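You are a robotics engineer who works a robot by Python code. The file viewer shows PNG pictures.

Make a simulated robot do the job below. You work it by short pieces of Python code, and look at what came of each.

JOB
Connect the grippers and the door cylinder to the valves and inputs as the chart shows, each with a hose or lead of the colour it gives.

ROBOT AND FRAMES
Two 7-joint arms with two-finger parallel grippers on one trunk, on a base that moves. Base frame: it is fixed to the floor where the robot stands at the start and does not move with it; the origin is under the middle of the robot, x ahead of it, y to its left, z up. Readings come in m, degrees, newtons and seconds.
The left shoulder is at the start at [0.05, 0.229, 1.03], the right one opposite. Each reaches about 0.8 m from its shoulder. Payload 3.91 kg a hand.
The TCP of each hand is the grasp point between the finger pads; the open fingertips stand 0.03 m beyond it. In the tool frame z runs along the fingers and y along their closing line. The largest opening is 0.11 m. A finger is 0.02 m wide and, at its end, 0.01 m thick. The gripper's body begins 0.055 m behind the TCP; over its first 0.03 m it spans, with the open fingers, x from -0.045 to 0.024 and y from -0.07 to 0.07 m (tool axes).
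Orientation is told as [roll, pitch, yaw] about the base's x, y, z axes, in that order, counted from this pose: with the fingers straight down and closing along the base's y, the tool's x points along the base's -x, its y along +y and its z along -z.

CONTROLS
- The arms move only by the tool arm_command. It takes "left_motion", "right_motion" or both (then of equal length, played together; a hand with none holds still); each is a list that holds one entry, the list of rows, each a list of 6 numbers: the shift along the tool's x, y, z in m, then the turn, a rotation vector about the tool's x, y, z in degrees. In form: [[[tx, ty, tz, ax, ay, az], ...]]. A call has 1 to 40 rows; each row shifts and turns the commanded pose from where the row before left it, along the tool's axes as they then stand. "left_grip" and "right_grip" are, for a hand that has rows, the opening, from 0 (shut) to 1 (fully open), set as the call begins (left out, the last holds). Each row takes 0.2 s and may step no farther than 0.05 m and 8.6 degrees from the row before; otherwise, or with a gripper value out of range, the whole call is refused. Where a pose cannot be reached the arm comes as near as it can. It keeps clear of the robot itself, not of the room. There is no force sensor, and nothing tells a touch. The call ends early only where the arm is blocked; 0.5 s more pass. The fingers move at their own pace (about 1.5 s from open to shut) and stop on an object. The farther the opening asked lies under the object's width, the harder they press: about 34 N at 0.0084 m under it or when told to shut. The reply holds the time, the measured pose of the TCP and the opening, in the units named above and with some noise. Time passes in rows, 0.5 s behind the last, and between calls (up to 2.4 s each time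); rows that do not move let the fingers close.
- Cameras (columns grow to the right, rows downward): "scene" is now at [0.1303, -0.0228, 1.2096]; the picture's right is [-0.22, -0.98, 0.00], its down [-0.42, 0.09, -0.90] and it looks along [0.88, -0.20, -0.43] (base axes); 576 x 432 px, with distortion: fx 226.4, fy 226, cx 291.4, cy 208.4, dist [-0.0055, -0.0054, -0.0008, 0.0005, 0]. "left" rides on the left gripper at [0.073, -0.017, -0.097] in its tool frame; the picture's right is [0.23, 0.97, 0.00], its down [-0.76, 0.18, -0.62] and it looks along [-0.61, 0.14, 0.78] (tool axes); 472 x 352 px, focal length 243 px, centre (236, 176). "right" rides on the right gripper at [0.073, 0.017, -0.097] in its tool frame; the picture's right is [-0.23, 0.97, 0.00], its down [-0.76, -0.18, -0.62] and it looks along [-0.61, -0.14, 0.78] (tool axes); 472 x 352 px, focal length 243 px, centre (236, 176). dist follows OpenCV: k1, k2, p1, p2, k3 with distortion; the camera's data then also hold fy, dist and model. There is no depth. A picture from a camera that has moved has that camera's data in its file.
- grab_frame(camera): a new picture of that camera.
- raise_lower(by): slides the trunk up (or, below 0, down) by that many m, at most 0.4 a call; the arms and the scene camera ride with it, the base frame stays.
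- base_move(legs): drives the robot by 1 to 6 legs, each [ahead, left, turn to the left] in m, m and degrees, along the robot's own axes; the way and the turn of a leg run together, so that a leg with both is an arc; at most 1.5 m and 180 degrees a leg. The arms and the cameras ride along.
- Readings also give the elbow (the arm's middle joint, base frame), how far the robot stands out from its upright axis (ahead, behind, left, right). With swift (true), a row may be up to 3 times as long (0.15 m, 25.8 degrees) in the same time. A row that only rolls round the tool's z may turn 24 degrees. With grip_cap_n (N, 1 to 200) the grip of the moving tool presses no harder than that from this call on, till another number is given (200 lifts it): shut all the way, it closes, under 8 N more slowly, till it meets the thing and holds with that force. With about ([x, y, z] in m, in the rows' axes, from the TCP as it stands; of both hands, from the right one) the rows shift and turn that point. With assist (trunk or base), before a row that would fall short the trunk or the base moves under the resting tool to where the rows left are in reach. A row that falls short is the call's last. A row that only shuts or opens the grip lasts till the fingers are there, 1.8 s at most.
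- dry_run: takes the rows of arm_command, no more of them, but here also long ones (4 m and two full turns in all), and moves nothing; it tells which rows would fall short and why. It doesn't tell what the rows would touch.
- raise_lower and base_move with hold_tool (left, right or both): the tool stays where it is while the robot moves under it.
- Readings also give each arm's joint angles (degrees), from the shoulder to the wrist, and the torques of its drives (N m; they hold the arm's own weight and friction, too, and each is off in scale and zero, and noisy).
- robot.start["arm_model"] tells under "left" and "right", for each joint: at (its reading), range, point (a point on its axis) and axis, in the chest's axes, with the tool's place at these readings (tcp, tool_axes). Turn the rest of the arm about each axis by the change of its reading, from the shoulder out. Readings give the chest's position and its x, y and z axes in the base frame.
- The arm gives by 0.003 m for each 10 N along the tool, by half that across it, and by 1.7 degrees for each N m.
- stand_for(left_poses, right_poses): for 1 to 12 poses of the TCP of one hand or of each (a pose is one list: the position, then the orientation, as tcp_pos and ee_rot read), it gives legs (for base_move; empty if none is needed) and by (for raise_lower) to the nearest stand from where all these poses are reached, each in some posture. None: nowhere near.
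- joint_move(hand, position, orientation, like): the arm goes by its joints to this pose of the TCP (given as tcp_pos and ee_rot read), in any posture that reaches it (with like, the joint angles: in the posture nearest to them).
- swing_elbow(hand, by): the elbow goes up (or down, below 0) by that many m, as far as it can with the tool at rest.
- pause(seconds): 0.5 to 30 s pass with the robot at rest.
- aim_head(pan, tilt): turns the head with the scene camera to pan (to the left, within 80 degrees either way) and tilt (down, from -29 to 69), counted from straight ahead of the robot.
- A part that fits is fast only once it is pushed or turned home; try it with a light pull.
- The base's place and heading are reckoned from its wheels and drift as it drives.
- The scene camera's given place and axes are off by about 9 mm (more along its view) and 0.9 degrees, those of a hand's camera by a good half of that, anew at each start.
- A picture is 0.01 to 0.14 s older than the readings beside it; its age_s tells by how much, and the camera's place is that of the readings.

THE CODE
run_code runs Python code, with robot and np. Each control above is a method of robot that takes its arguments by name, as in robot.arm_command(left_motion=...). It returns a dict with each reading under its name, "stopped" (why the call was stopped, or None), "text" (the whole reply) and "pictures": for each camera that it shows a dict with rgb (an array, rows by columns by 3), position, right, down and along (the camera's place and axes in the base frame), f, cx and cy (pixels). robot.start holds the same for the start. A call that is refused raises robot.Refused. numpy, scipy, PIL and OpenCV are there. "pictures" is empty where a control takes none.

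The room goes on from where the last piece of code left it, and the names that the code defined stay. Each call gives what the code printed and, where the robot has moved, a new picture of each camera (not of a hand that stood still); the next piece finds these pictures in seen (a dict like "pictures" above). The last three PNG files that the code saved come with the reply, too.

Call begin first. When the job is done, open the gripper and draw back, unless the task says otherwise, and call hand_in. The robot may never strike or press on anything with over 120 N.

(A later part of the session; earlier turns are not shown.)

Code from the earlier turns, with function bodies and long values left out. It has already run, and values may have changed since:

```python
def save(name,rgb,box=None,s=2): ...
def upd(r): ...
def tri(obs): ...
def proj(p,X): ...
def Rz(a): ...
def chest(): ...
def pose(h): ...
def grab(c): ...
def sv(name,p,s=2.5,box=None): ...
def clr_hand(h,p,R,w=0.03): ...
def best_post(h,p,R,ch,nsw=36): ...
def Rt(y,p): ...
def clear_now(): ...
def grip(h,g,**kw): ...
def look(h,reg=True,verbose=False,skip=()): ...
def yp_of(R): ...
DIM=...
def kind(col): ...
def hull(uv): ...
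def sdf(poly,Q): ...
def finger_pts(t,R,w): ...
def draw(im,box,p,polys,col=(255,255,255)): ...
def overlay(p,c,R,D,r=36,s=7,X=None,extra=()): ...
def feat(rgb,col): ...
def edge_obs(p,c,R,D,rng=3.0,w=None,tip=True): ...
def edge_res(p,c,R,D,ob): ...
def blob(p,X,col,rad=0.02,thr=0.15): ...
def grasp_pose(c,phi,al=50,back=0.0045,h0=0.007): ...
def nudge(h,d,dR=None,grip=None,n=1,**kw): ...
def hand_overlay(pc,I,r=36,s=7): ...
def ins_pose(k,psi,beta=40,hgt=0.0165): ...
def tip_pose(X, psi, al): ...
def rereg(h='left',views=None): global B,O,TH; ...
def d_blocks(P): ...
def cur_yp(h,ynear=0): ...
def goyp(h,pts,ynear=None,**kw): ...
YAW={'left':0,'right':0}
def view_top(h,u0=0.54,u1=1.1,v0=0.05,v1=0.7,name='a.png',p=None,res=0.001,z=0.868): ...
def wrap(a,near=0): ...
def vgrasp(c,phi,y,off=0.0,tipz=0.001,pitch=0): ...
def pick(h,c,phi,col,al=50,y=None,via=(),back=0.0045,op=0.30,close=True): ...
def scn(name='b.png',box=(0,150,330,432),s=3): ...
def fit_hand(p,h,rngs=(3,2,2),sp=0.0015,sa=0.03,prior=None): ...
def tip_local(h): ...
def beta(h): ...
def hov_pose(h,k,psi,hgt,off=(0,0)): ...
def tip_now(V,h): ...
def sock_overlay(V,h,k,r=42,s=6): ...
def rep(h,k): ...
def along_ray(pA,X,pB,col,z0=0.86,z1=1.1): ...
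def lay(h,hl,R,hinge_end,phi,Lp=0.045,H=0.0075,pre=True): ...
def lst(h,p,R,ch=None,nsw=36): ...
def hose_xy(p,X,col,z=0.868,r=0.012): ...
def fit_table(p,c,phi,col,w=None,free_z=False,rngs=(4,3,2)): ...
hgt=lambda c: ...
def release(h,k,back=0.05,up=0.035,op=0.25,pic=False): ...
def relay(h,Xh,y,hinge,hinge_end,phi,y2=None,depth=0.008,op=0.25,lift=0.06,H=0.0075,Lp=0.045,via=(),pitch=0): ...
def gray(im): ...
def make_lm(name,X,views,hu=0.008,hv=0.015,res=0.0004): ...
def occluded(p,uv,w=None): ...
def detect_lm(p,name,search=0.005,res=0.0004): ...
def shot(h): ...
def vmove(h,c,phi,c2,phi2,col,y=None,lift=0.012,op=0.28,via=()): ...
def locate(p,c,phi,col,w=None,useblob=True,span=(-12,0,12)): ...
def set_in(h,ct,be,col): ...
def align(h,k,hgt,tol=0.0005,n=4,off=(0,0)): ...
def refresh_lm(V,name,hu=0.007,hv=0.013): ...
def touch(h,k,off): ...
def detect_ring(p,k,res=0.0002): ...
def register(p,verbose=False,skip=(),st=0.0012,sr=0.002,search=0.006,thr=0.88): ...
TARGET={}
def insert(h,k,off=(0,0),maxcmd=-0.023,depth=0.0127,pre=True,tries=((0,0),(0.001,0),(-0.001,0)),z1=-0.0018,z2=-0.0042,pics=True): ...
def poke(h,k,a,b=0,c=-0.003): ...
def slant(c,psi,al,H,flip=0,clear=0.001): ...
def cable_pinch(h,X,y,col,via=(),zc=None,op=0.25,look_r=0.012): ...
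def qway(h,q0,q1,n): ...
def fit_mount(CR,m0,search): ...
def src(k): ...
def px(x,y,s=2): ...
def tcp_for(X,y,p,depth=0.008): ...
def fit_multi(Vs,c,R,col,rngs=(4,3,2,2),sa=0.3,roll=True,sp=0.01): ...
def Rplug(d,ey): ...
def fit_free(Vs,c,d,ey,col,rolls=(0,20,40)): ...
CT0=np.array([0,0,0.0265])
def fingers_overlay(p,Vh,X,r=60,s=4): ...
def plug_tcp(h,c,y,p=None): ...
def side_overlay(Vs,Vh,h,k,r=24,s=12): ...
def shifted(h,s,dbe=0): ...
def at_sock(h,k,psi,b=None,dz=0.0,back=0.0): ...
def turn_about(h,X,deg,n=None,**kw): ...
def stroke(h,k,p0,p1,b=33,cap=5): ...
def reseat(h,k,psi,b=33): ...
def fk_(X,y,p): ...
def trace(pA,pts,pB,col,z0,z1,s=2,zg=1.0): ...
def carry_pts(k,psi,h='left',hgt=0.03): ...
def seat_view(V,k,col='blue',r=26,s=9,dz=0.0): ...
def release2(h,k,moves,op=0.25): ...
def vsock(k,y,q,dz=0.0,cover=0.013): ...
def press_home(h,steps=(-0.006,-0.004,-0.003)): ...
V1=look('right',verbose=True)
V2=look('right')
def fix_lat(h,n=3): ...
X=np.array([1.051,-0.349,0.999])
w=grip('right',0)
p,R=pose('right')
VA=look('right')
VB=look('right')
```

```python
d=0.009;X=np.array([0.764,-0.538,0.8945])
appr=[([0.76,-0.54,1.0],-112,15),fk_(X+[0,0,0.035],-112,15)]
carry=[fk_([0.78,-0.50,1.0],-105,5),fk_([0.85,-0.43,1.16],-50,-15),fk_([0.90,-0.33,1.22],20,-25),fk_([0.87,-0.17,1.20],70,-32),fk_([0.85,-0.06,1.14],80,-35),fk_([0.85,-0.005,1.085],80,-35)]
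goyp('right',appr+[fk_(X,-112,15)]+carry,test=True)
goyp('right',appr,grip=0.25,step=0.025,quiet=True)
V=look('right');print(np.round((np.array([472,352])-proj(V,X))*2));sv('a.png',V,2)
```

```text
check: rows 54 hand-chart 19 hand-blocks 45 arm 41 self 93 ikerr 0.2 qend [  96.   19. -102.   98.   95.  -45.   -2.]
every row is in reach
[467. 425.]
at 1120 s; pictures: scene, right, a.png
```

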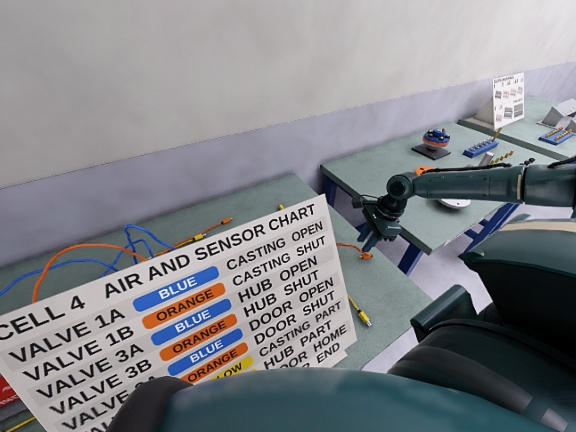

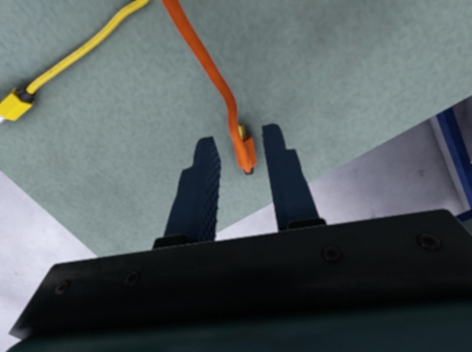

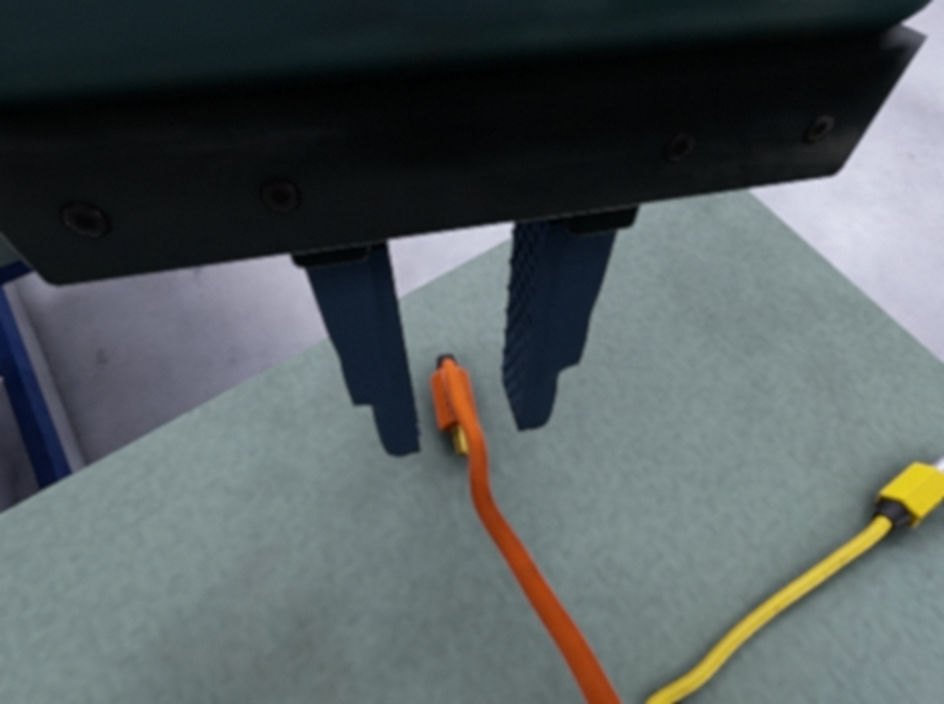

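```python
nudge('right',fk_(X,-112,15)[0]-V['tool'][0],n=3);w=grip('right',0);print(w)
upd(robot.aim_head(pan=-5,tilt=35))
if 0.003<w<0.008:
    ims=[]
    for seg in (carry[:2],carry[2:3],carry[3:4],carry[4:]):
        goyp('right',seg,step=0.018,ang=6,quiet=True);ims.append(grab('scene')['rgb'][90:300,170:430])
    save('b.png',np.vstack([np.hstack(ims[:2]),np.hstack(ims[2:])]),None,2.2);clear_now()
    VL=look('left');sv('a.png',VL,2);VR=look('right');sv('c.png',VR,1.5)
```

```text
0.0051
left: hand-chart 92 hand-blocks 215 arm 183 self 212 el [0.5  0.44 1.28] | right: hand-chart 19 hand-blocks 187 arm 29 self 95 el [ 0.75 -0.41  1.29] |
at 1145 s; pictures: scene, right, b.png, a.png, c.png
```

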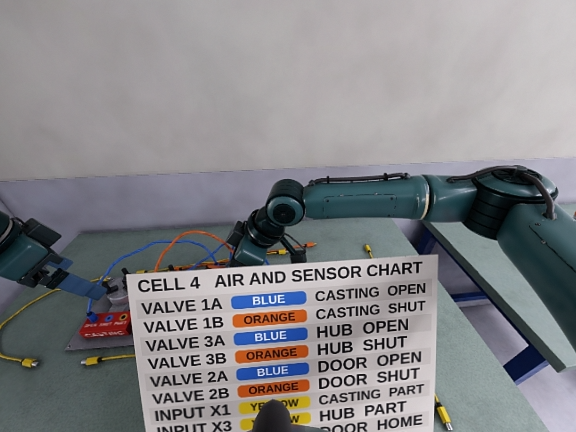

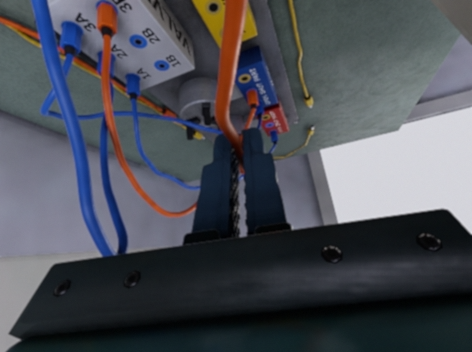

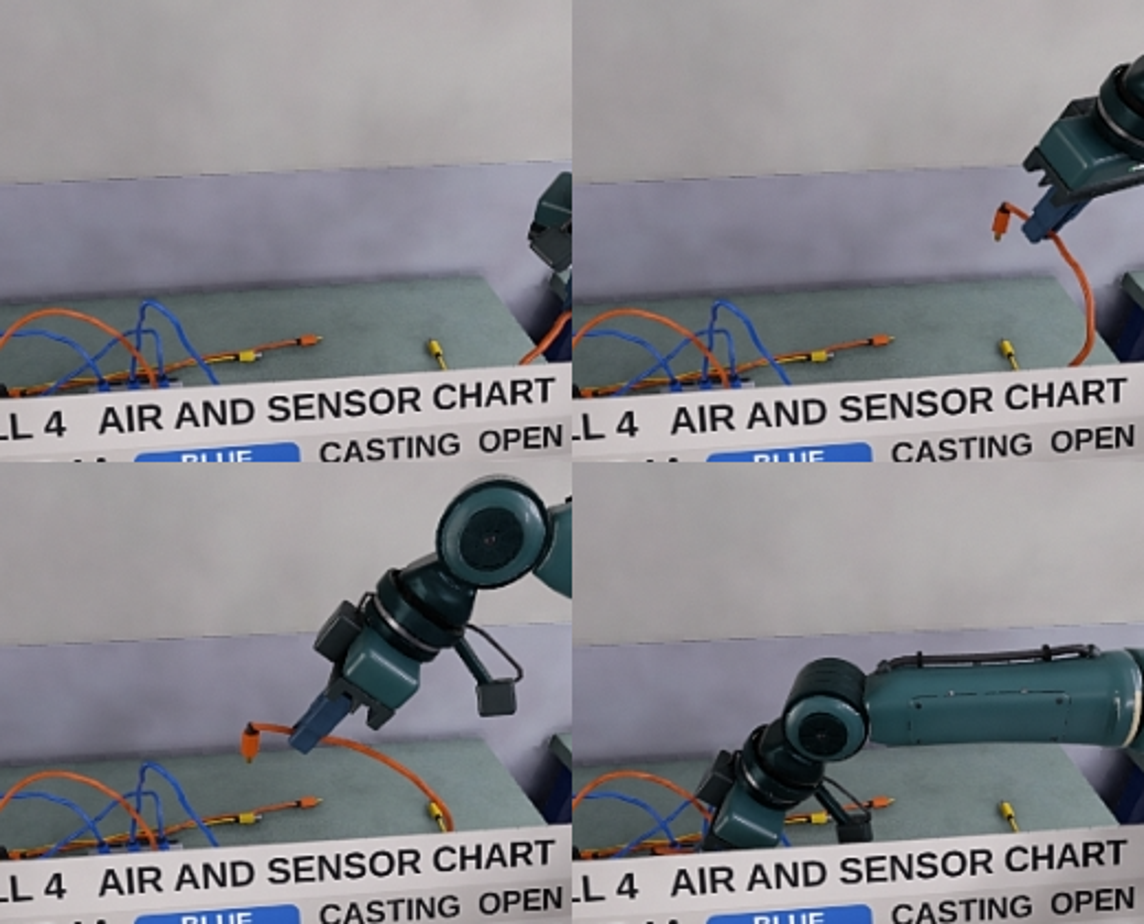

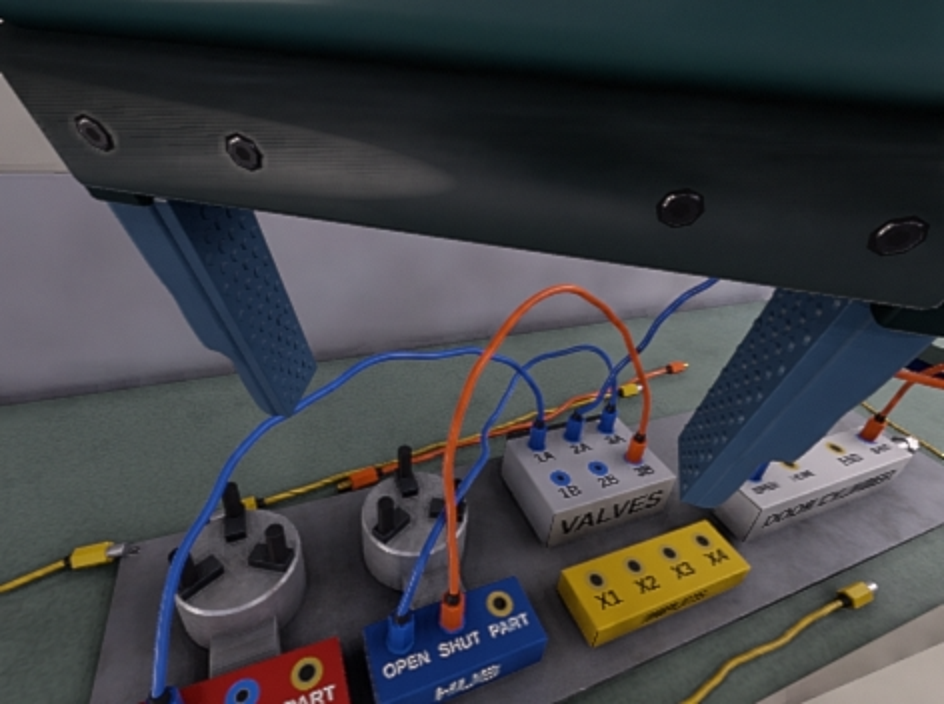

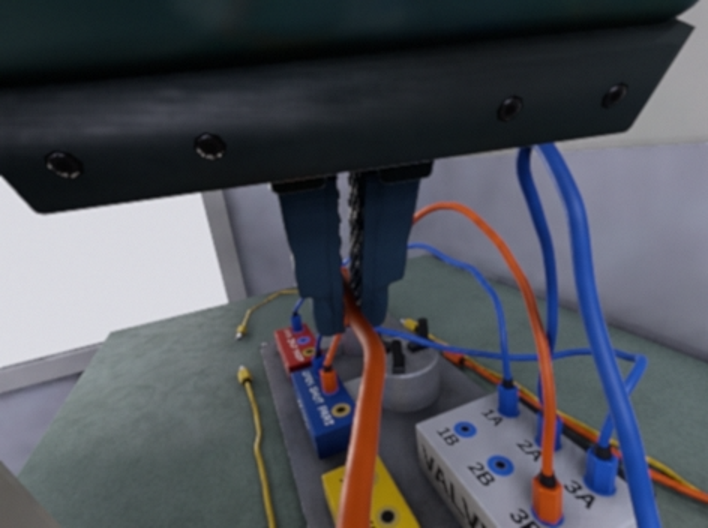

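```python
def pre(P,y,back,up=0.0,b=40): return (np.array(P)-Rt(y,-b)@CT0-back*Rz(y)[:,0]+[0,0,up],y,-b)
P=np.array([0.858,0.04,1.078])
goyp('left',[pre(P,-55,0.075,0.02,30)],grip=0.4,step=0.03);clear_now()
V1=look('left',verbose=True);sv('a.png',V1,2)
goyp('left',[pre(P,-88,0.06,0.02,35)],step=0.03);clear_now()
V2=look('left',verbose=True);sv('b.png',V2,2)
```

```text
Traceback (most recent call last):
  File "code209", line 4, in <module>
    goyp('left',[pre(P,-55,0.075,0.02,30)],grip=0.4,step=0.03);clear_now()
    ~~~~^^^^^^^^^^^^^^^^^^^^^^^^^^^^^^^^^^^^^^^^^^^^^^^^^^^^^^
  File "code34", line 16, in goyp
    try: return go(h,way,**kw)
                ~~^^^^^^^^^^^^
  File "code24", line 6, in go
    if not force and(hc[0]<0.008 or hc[1]<minblk or ac[0]<minarm): raise Stop('clearance hand %s arm %s'%(hc,ac))
                                                                   ^^^^^^^^^^^^^^^^^^^^^^^^^^^^^^^^^^^^^^^^^^^^^^
Stop: clearance hand [-0.0003  0.1731] arm [0.0807 0.1864]
at 1145 s; pictures: none, as the robot has not moved
```

```python
for y in(-70,-80,-90,-105,-120):
    print(y,[np.round(clr_hand('left',pre(P,y,b)[0],Rt(y,-40),0.04)[0],3) for b in(0.08,0.04,0)],[np.round(best_post('left',pre(P,y,b)[0],Rt(y,-40),chest())[1],3) for b in(0.06,0)])
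```

```text
-70 [np.float64(0.042), np.float64(0.033), np.float64(0.03)] [np.float64(0.106), np.float64(0.07)]
-80 [np.float64(0.062), np.float64(0.046), np.float64(0.041)] [np.float64(0.129), np.float64(0.088)]
-90 [np.float64(0.082), np.float64(0.061), np.float64(0.054)] [np.float64(0.15), np.float64(0.105)]
-105 [np.float64(0.11), np.float64(0.084), np.float64(0.067)] [np.float64(0.168), np.float64(0.125)]
-120 [np.float64(0.138), np.float64(0.106), np.float64(0.081)] [np.float64(0.166), np.float64(0.134)]
at 1145 s; pictures: none, as the robot has not moved
```

```python
goyp('left',[([0.83,0.20,1.15],-70,-30),pre(P,-115,0.06,0.015,38)],grip=0.4,step=0.03);clear_now()
V1=look('left',verbose=True);sv('a.png',V1,2)
goyp('left',[pre(P,-75,0.05,0.015,38)],step=0.03);clear_now()
V2=look('left',verbose=True);sv('b.png',V2,2)
```

```text
left at [0.891 0.107 1.114] err [ 1.  -2.2  0.1] deg 0.3 w 0.0438 q [ 76  47 -71  79 117 -92 -82] clr h 81 166 a 162
left: hand-chart 106 hand-blocks 167 arm 160 self 156 el [0.67 0.34 1.24] | right: hand-chart 19 hand-blocks 186 arm 30 self 94 el [ 0.75 -0.41  1.29] | 
reg X4:0.11 LX4:0.25 L3A:0.07 L3B:0.13 LD_OPEN:0.06 LD_HOME:0.47 dt mm [ 1.2  0.3 -0.2] dr [-0.06 -0.   -0.  ]
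left at [0.839 0.106 1.115] err [-1.7  2.   0.7] deg 0.6 w 0.0438 q [ 69  68 -70 114 105 -61 -36] clr h 33 167 a 112
left: hand-chart 32 hand-blocks 173 arm 113 self 195 el [0.58 0.41 1.25] | right: hand-chart 19 hand-blocks 186 arm 30 self 96 el [ 0.75 -0.41  1.29] | 
reg X4:0.02 2B:0.10 D_HOME:0.05 D_END:0.08 L1A:0.26 L2A:0.04 L3A:0.25 L2B:0.14 L3B:0.12 LD_OPEN:0.07 LD_HOME:0.19 LD_END:0.12 dt mm [ 0.4  0.  -0.4] dr [0.01 0.02 0.02]
at 1153 s; pictures: scene, left, a.png, b.png
```

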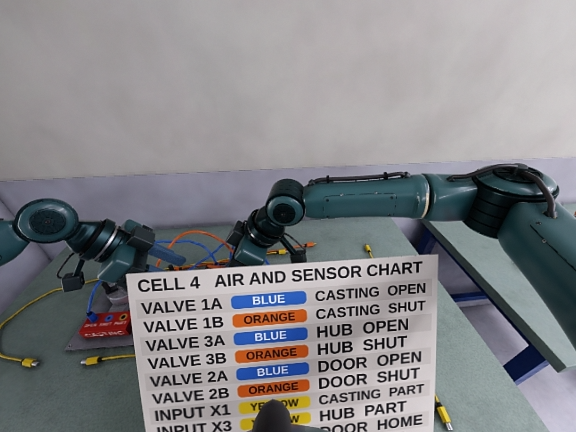

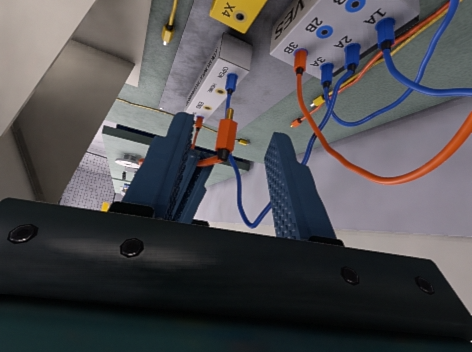

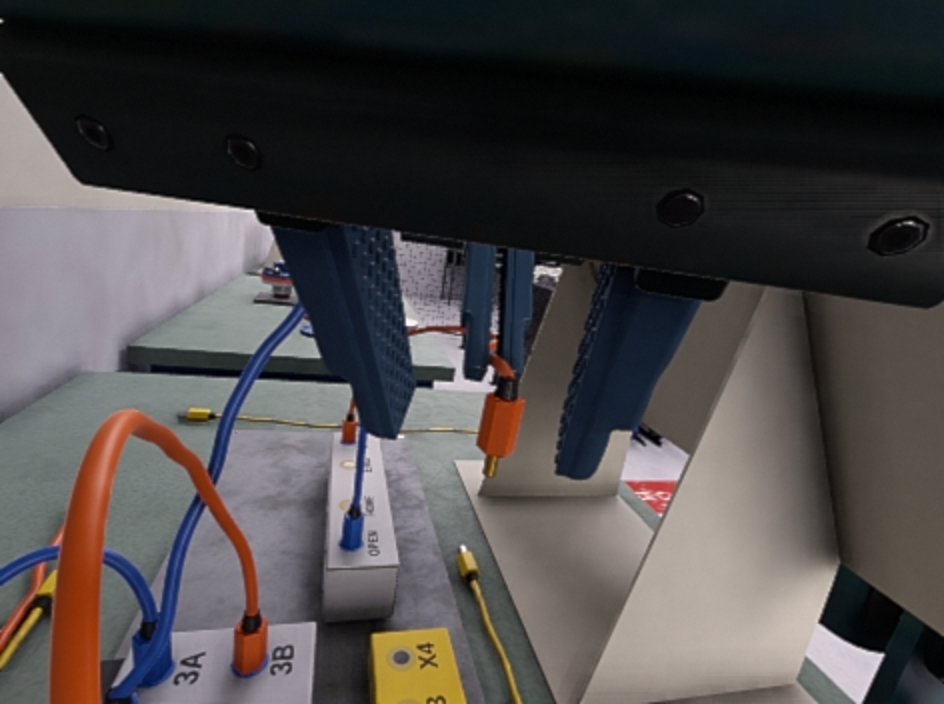

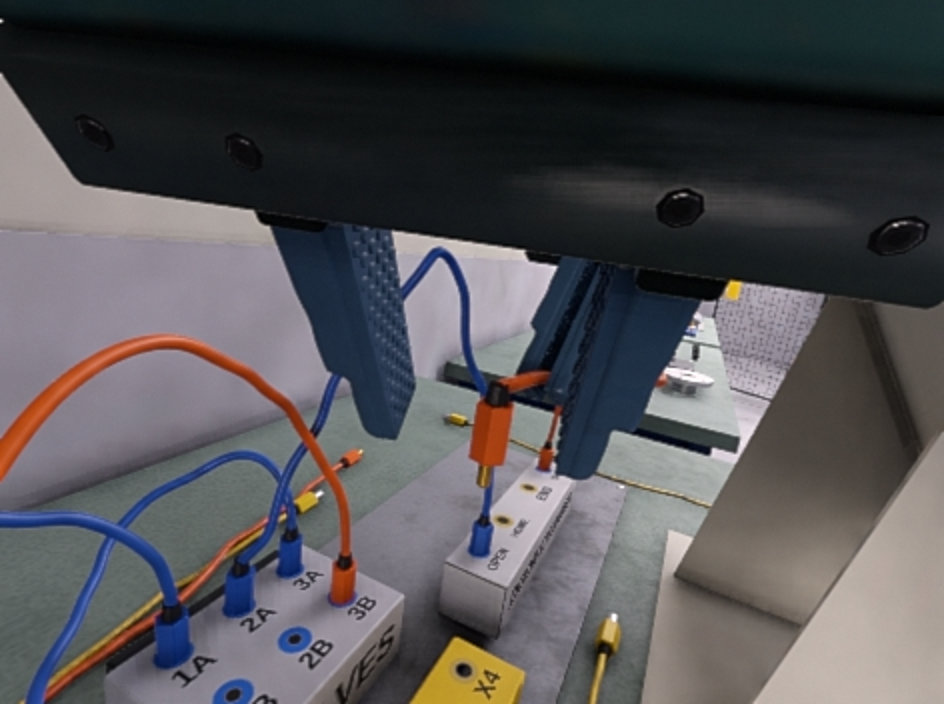

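```python
c0,e=tri([(V1,*px(500,425)),(V2,*px(490,432))]);print(c0,e)
c1,R1,ro=fit_free([V1,V2],c0,[0,0,-1],Rz(-75)[:,1],'orange')
```

```text
[0.8594 0.0402 1.0699] [0. 0.]
c [0.8593 0.0394 1.0701] d [ 0.036 -0.068 -0.997] roll 25 [(81, 0.21), (77, 0.16)] [np.float64(0.3), np.float64(0.29), np.float64(0.31)]
at 1153 s; pictures: a.png
```

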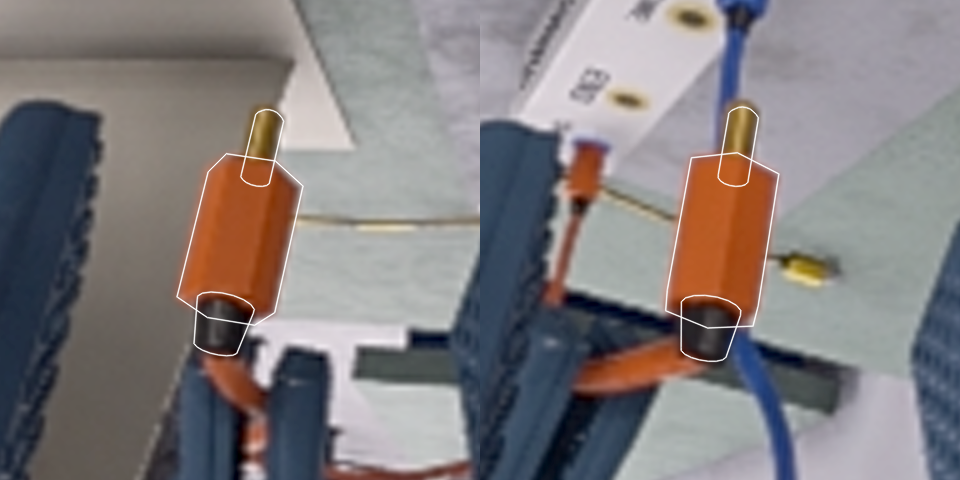

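```python
def receive(h,Vs,c,y,col,b=40,op=0.28,close=True):
    R=Rt(y,-b);V=look(h);D=DIM[kind(col)]
    nudge(h,c-R@CT0-0.018*Rz(y)[:,0]-V['tool'][0],R@V['tool'][1].T,n=3,grip=op);V=look(h);YAW[h]=y
    c,R1,ro=fit_free(list(Vs)+[V],c,[0,0,-1],Rz(y)[:,1],col)
    nudge(h,c-R@CT0-V['tool'][0],R@V['tool'][1].T,n=3);V=look(h)
    c,R1,ro=fit_free(list(Vs)+[V],c,[0,0,-1],Rz(y)[:,1],col);t,Rr=V['tool'];ct=Rr.T@(c-t);print('ct',np.round(ct*1e3,1),'nreg',V['nreg'])
    if np.linalg.norm(ct-CT0)>0.002:
        nudge(h,Rr@(ct-CT0));V=look(h);t,Rr=V['tool'];ct=Rr.T@(c-t);print('ct',np.round(ct*1e3,1))
    dd=Rr.T@np.array([0,0,-1.]);set_in(h,ct,np.degrees(np.arctan2(dd[0],dd[2])),col)
    im=overlay(V,c,R1,D,42,6)
    if close:
        print('w',grip(h,0));I,pc=fit_hand(look(h,False),h);save('b.png',np.hstack([im,overlay(pc,I[0],I[1],D,42,6)]),None,1)
receive('left',[V1,V2],c1,-80,'orange');clear_now()
```

```text
c [0.8594 0.0394 1.0702] d [ 0.024 -0.072 -0.997] roll 22 [(81, 0.26), (76, 0.19), (100, 0.38)] [np.float64(0.46), np.float64(0.45), np.float64(0.46)]
c [0.8596 0.0394 1.0701] d [ 0.017 -0.055 -0.998] roll 27 [(81, 0.48), (78, 0.27), (114, 0.25)] [np.float64(0.65), np.float64(0.66), np.float64(0.52)]
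ct [ 0.6 -0.1 26.1] nreg 7
w 0.0128
in hand: tip shift mm [ 0.6 -0.3 -1.1] tilt 2.0 n 34 med 0.21
left: hand-chart 44 hand-blocks 174 arm 88 self 179 el [0.62 0.39 1.22] | right: hand-chart 19 hand-blocks 186 arm 30 self 94 el [ 0.75 -0.41  1.29] |
at 1156 s; pictures: scene, left, a.png, b.png
```

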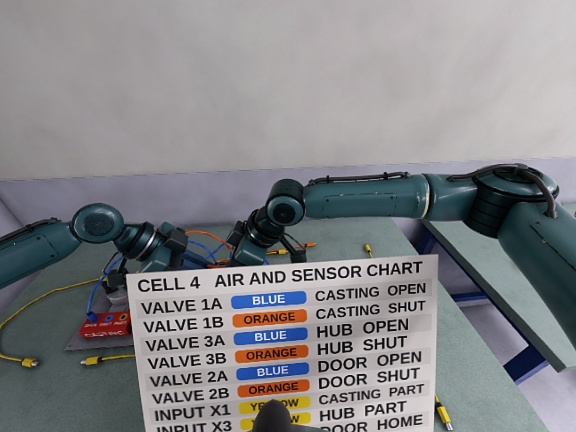

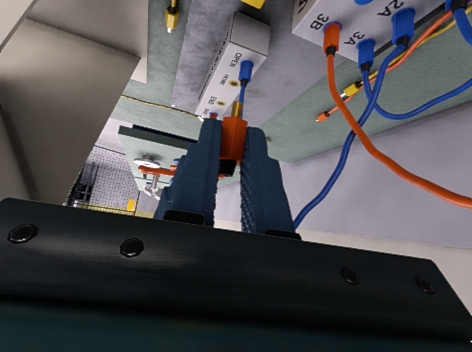

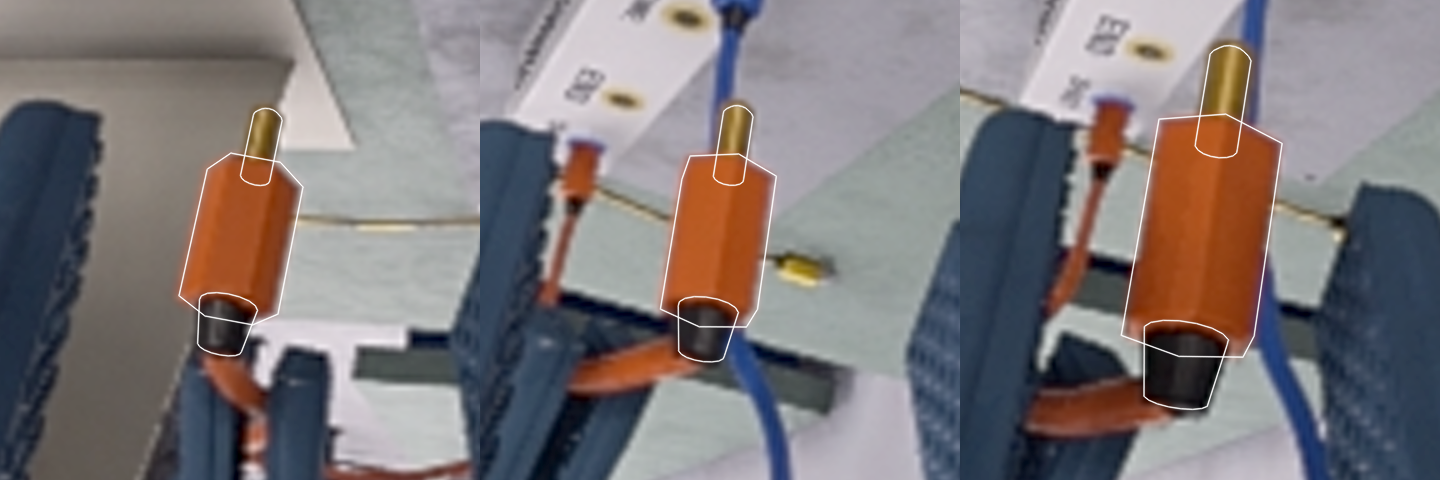

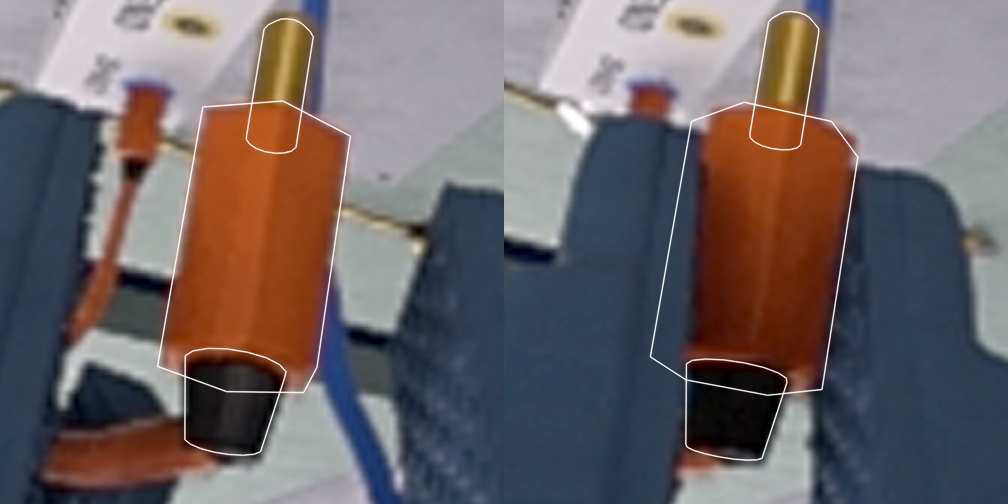

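```python
grip('right',0.3);p,R=pose('right')
goyp('right',[(p-0.035*R[:,2]+[0.003,0,0.005],80,-33),(p-0.07*R[:,2]+[0.008,0,0.03],80,-28)],step=0.012,quiet=True);clear_now()
VR=look('right',verbose=True);sv('a.png',VR,2);VL=look('left');sv('b.png',VL,2)
```

```text
left: hand-chart 45 hand-blocks 174 arm 89 self 178 el [0.62 0.39 1.22] | right: hand-chart 40 hand-blocks 265 arm 88 self 100 el [ 0.73 -0.43  1.34] | 
reg H_PART:0.01 X1:0.04 X2:0.09 1B:0.30 2B:0.09 LH_PART:0.53 LX1:0.30 L1B:0.31 L2B:0.45 dt mm [ 0.3 -1.6 -0.4] dr [-0.04  0.03  0.04]
at 1160 s; pictures: scene, right, a.png, b.png
```

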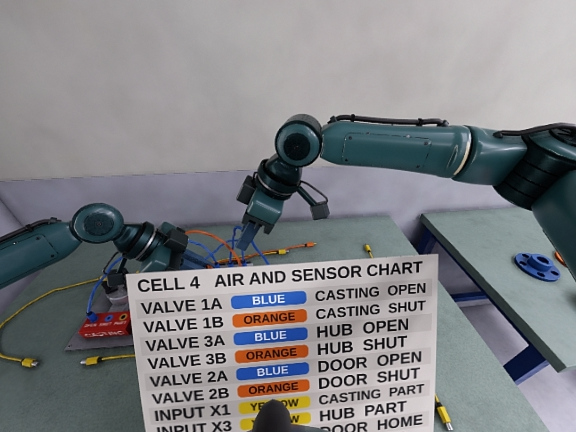

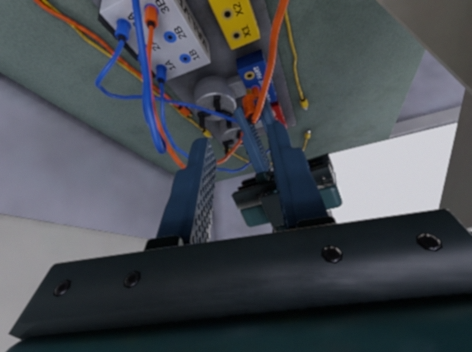

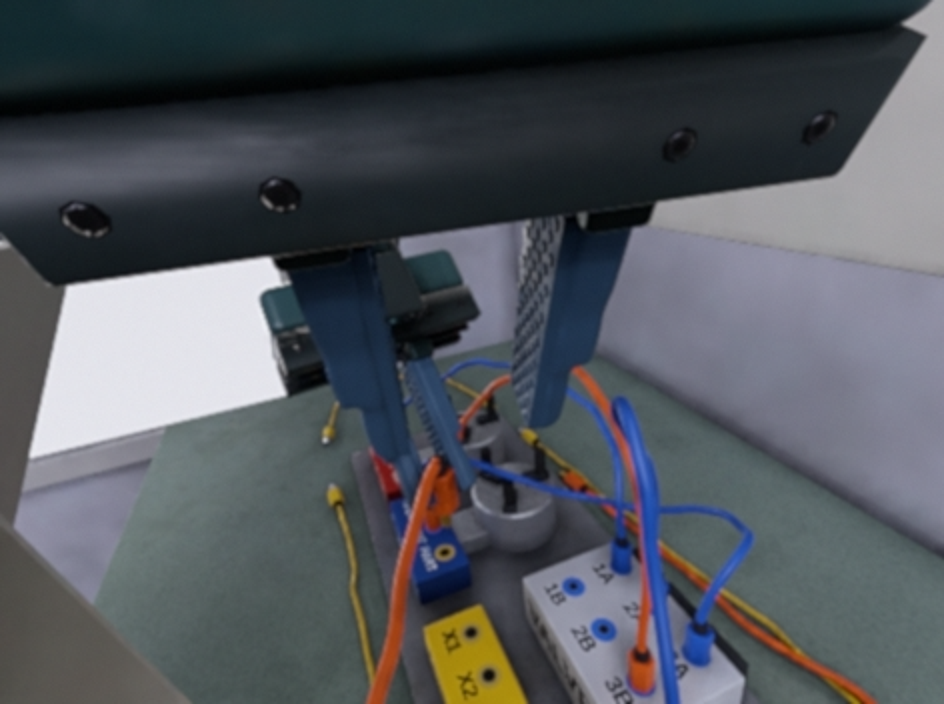

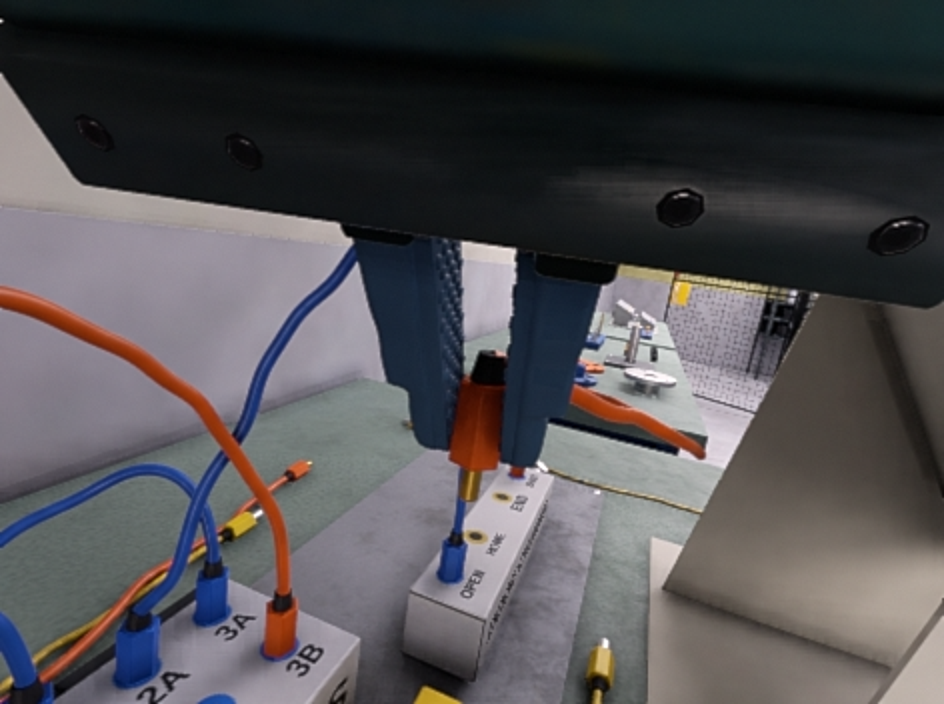

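```python
goyp('right',[([0.885,-0.10,1.19],78,-8)],grip=1,quiet=True)
b=beta('left')
pts=[plug_tcp('left',[0.885,0.05,1.0],-65),plug_tcp('left',[0.925,0.045,0.97],-38),carry_pts('2B',-20,hgt=0.02)]
goyp('left',pts+[carry_pts('2B',-20,hgt=-0.013)],test=True)
goyp('left',pts,step=0.015,ang=5);clear_now()
TARGET['left']='2B';VL=align('left','2B',0.006,n=3);sv('b.png',VL,2)
VR=look('right',verbose=True);sv('a.png',VR,2);save('c.png',side_overlay(VR,VL,'left','2B',r=20,s=14),None,1)
```

```text
check: rows 13 hand-chart 49 hand-blocks 21 arm 53 self 140 ikerr 0.1 qend [ 52.  41. -76. 100.  31. -53.  49.]
every row is in reach
left at [0.942 0.04  0.977] err [ 0.5 -0.4 -1.2] deg 0.6 w 0.0127 q [ 54  42 -74 103  34 -57  48] clr h 49 54 a 53
left: hand-chart 51 hand-blocks 53 arm 54 self 142 el [0.65 0.32 1.15] | right: hand-chart 74 hand-blocks 268 arm 100 self 84 el [ 0.74 -0.4   1.37] | 
 al 5 [ -1.2  -0.9 -12.7]; al 5 [-0.1 -0.5 -0.2];
reg X2:0.12 X3:0.07 X4:0.09 LX1:0.25 LX2:0.19 LX3:0.22 LX4:0.30 L3A:0.03 dt mm [ 1.3 -0.9  0.2] dr [ 0.02 -0.02  0.02]
at 1166 s; pictures: scene, right, left, b.png, a.png, c.png
```

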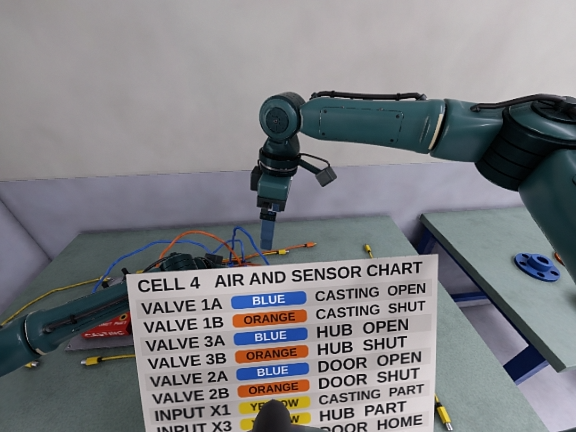

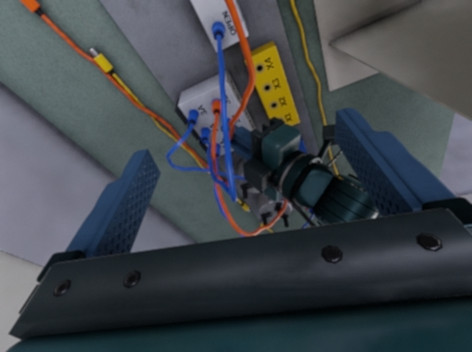

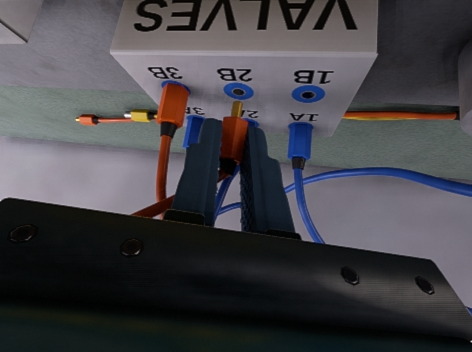

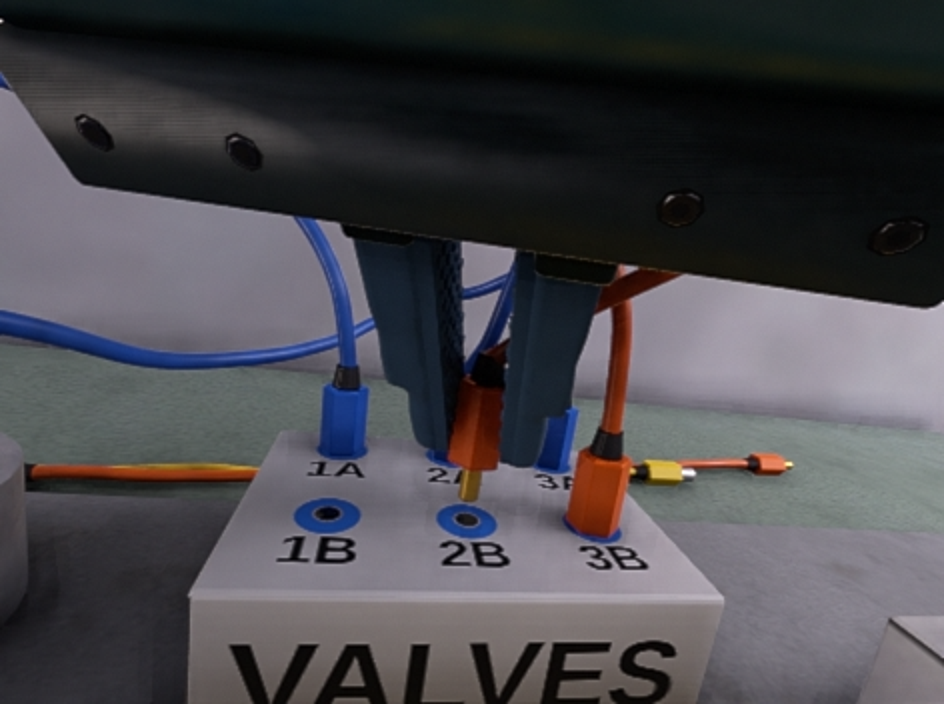

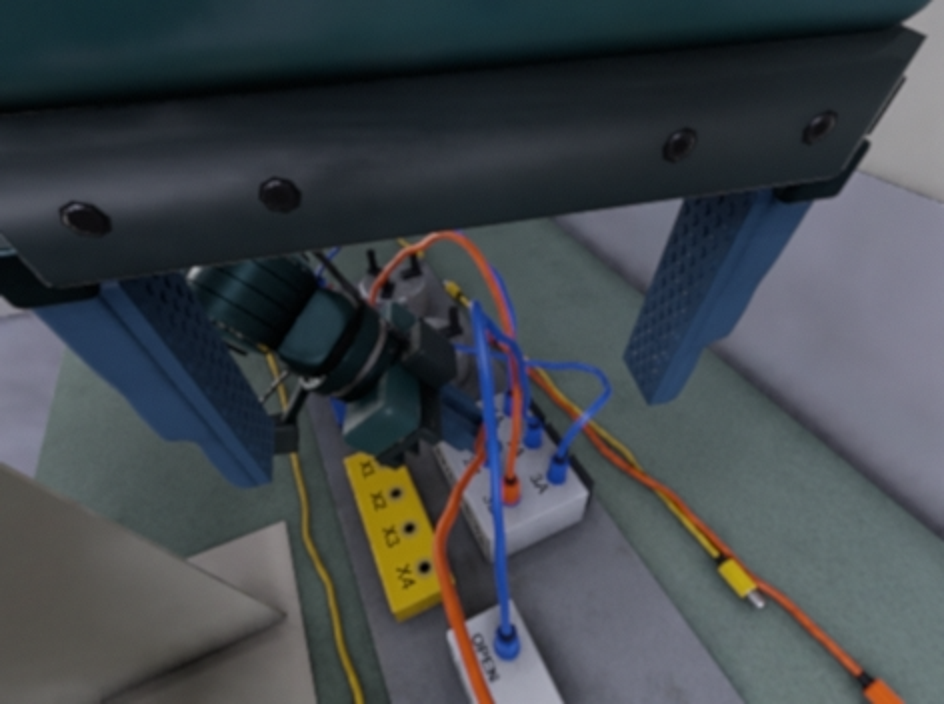

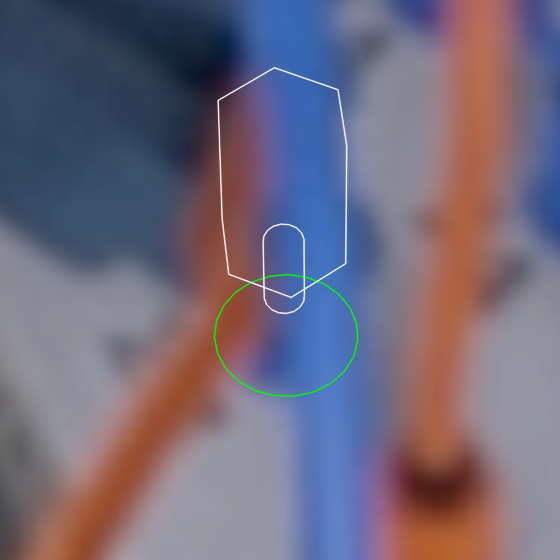

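```python
insert('left','2B',pre=False,tries=((-0.0005,0),(-0.0015,0),(0.0007,0),(-0.0025,0)));clear_now()
```

```text
al 5 [-0.5 -0.3 -3.2]; al 5 [ 0.7  0.2 -0.5]; al 5 [ 0.7 -0.2 -0.2]; al 5 [-0.4 -0.5  0. ];
  cmd -4.0 tip [ 0.2 -0.1 -2.8] n 5 tq 10.12
  cmd -9.0 tip [ 0.2 -0.1 -6.4] n 4 tq 9.04
  cmd -17.0 tip [ 0.3 -0.1 -8.8] n 4 tq 5.32
  cmd -20.0 tip [ -0.   -0.1 -12.5] n 3 tq 4.87
  cmd -23.0 tip [  0.4  -0.1 -12.8] n 4 tq 3.1
  cmd -9.8 tip [  0.3  -0.1 -12.8] n 4 tq 13.67
2B ('orange', -12.8, -12.8)
left: hand-chart 50 hand-blocks 21 arm 53 self 141 el [0.65 0.32 1.14] | right: hand-chart 74 hand-blocks 268 arm 100 self 83 el [ 0.74 -0.4   1.37] |
at 1172 s; pictures: scene, left, a.png
```

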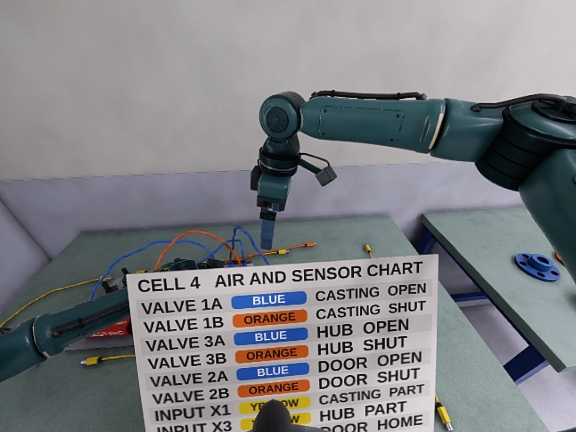

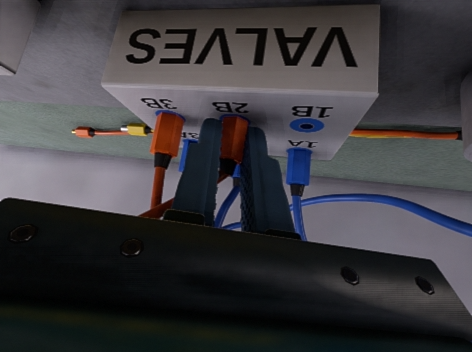

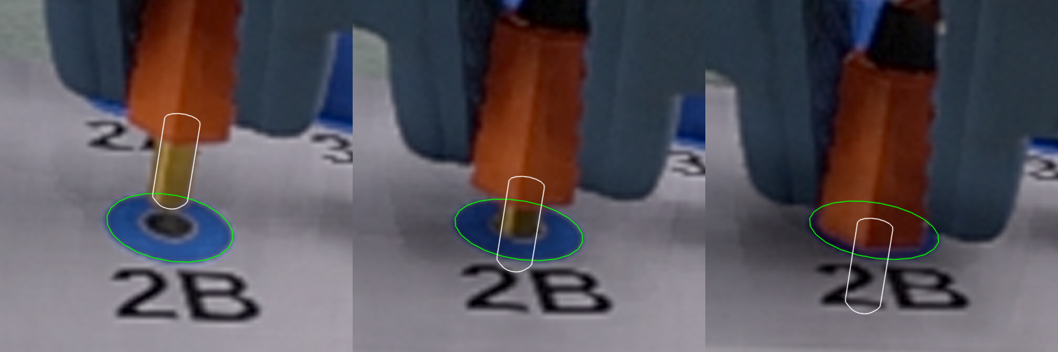

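```python
VL=release2('left','2B',[(0.02,0,0.006,0,0),(0.045,0.012,0.015,-10,0),(0.06,0.04,0.03,-18,5)],op=0.23)
sv('b.png',VL,2);VR=look('right');sv('a.png',VR,2);save('c.png',np.hstack([seat_view(VL,k,r=30,s=7) for k in('2B','3B')]),None,1)
```

```text
left: hand-chart 78 hand-blocks 54 arm 86 self 175 el [0.61 0.38 1.19] | right: hand-chart 74 hand-blocks 267 arm 100 self 83 el [ 0.74 -0.4   1.37] |
at 1175 s; pictures: scene, left, b.png, a.png, c.png
```

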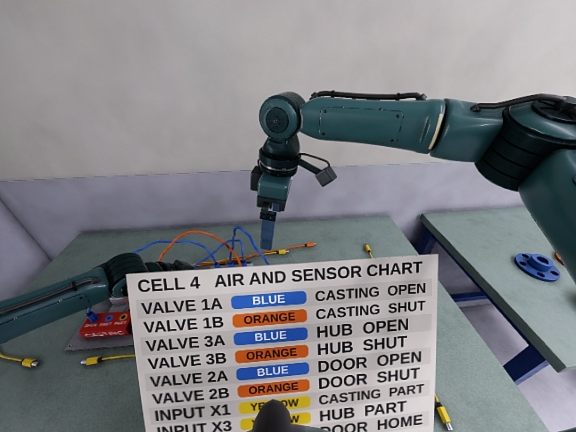

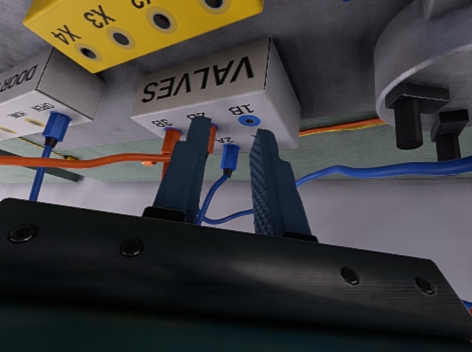

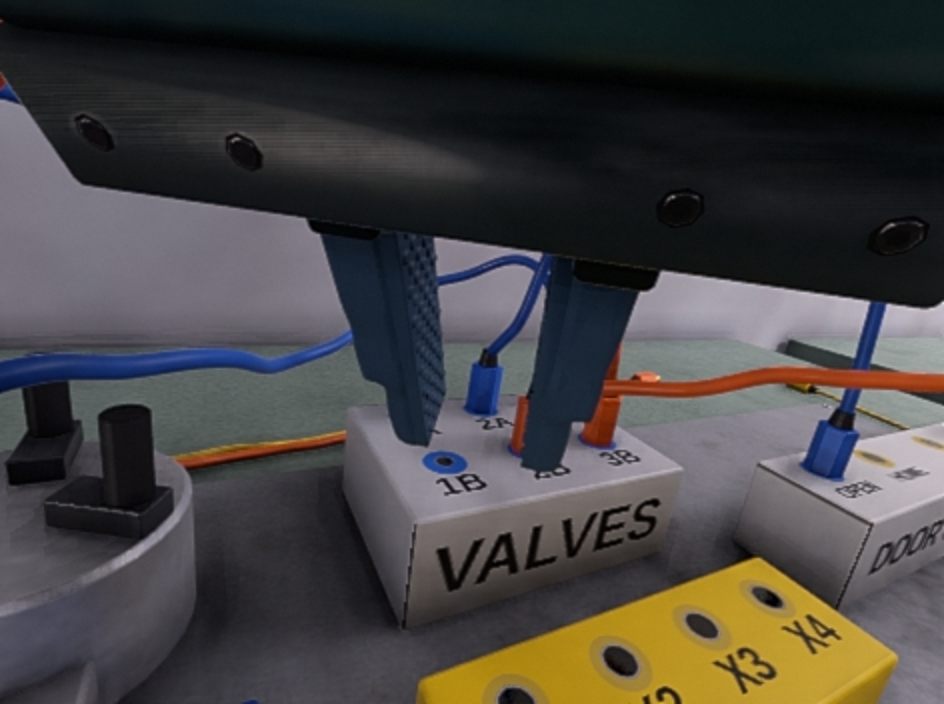

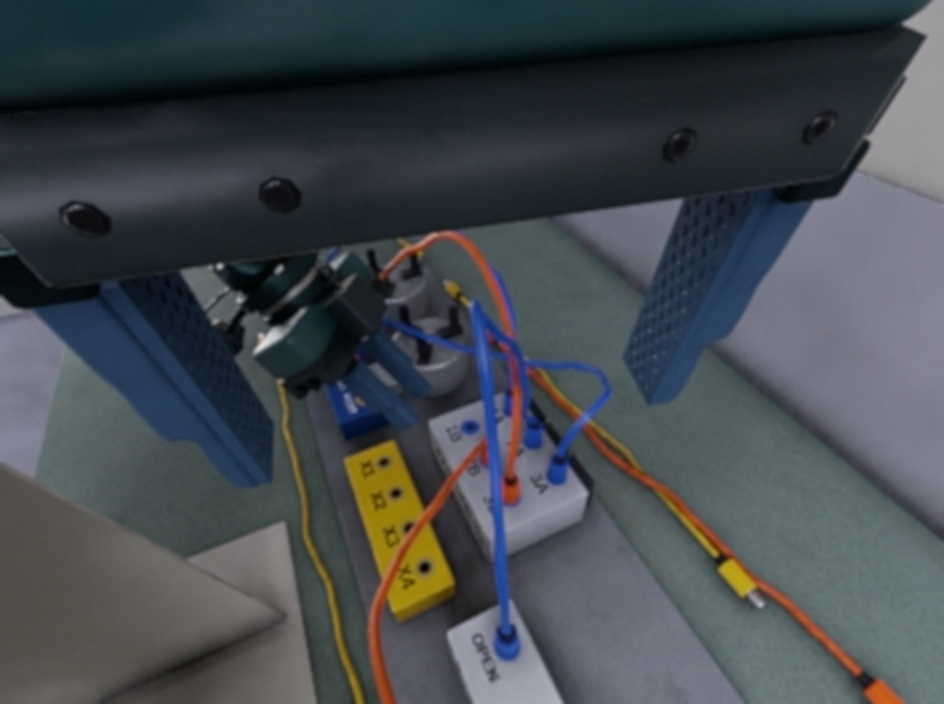

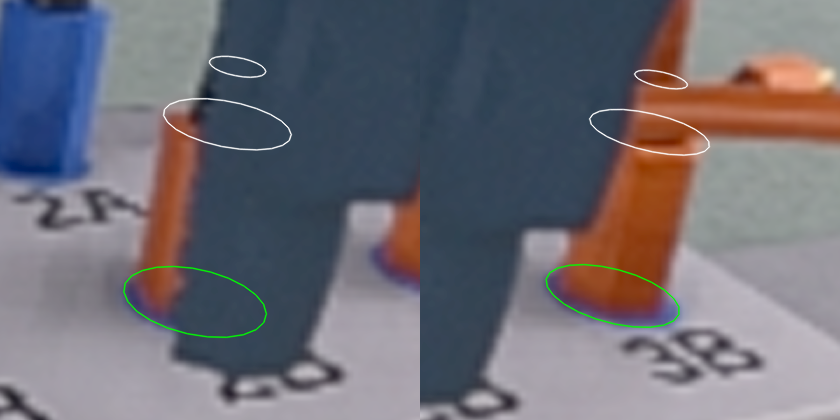

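```python
p,R=pose('left');print(p)
goyp('left',[([0.85,0.135,0.99],-35,-32),([0.81,0.19,1.06],-35,-20),([0.83,0.24,1.17],-30,-12)],step=0.02,quiet=True)
goyp('right',[([0.90,-0.25,1.21],78,-15),([0.88,-0.42,1.14],60,-15)],step=0.03,quiet=True)
VR=look('right',verbose=True);sv('c.png',VR,2)
grip('left',1);VL=look('left',verbose=True);sv('a.png',VL,2);clear_now()
```

```text
[0.8991 0.0972 0.9758]
reg D_HOME:0.08 D_END:0.06 L3B:0.05 LD_END:0.14 LD_SHUT:0.23 dt mm [ 1.8 -1.4 -0. ] dr [ 0.04 -0.    0.03]
reg C_SHUT:0.07 C_PART:0.04 H_PART:0.08 X1:0.09 X2:0.05 X3:0.04 X4:0.07 1B:0.09 D_HOME:0.01 D_END:0.06 LC_PART:0.05 LH_OPEN:0.20 LH_SHUT:0.26 LH_PART:0.28 LX1:0.04 LX2:0.05 LX3:0.10 LX4:0.10 L1A:0.10 L1B:0.12 L2B:0.14 LD_OPEN:0.43 dt mm [ 0.7  0.6 -0.4] dr [ 0.02 -0.03 -0.06]
left: hand-chart 98 hand-blocks 217 arm 185 self 202 el [0.55 0.42 1.28] | right: hand-chart 100 hand-blocks 232 arm 166 self 191 el [ 0.59 -0.6   1.31] |
at 1183 s; pictures: scene, right, left, c.png, a.png
```

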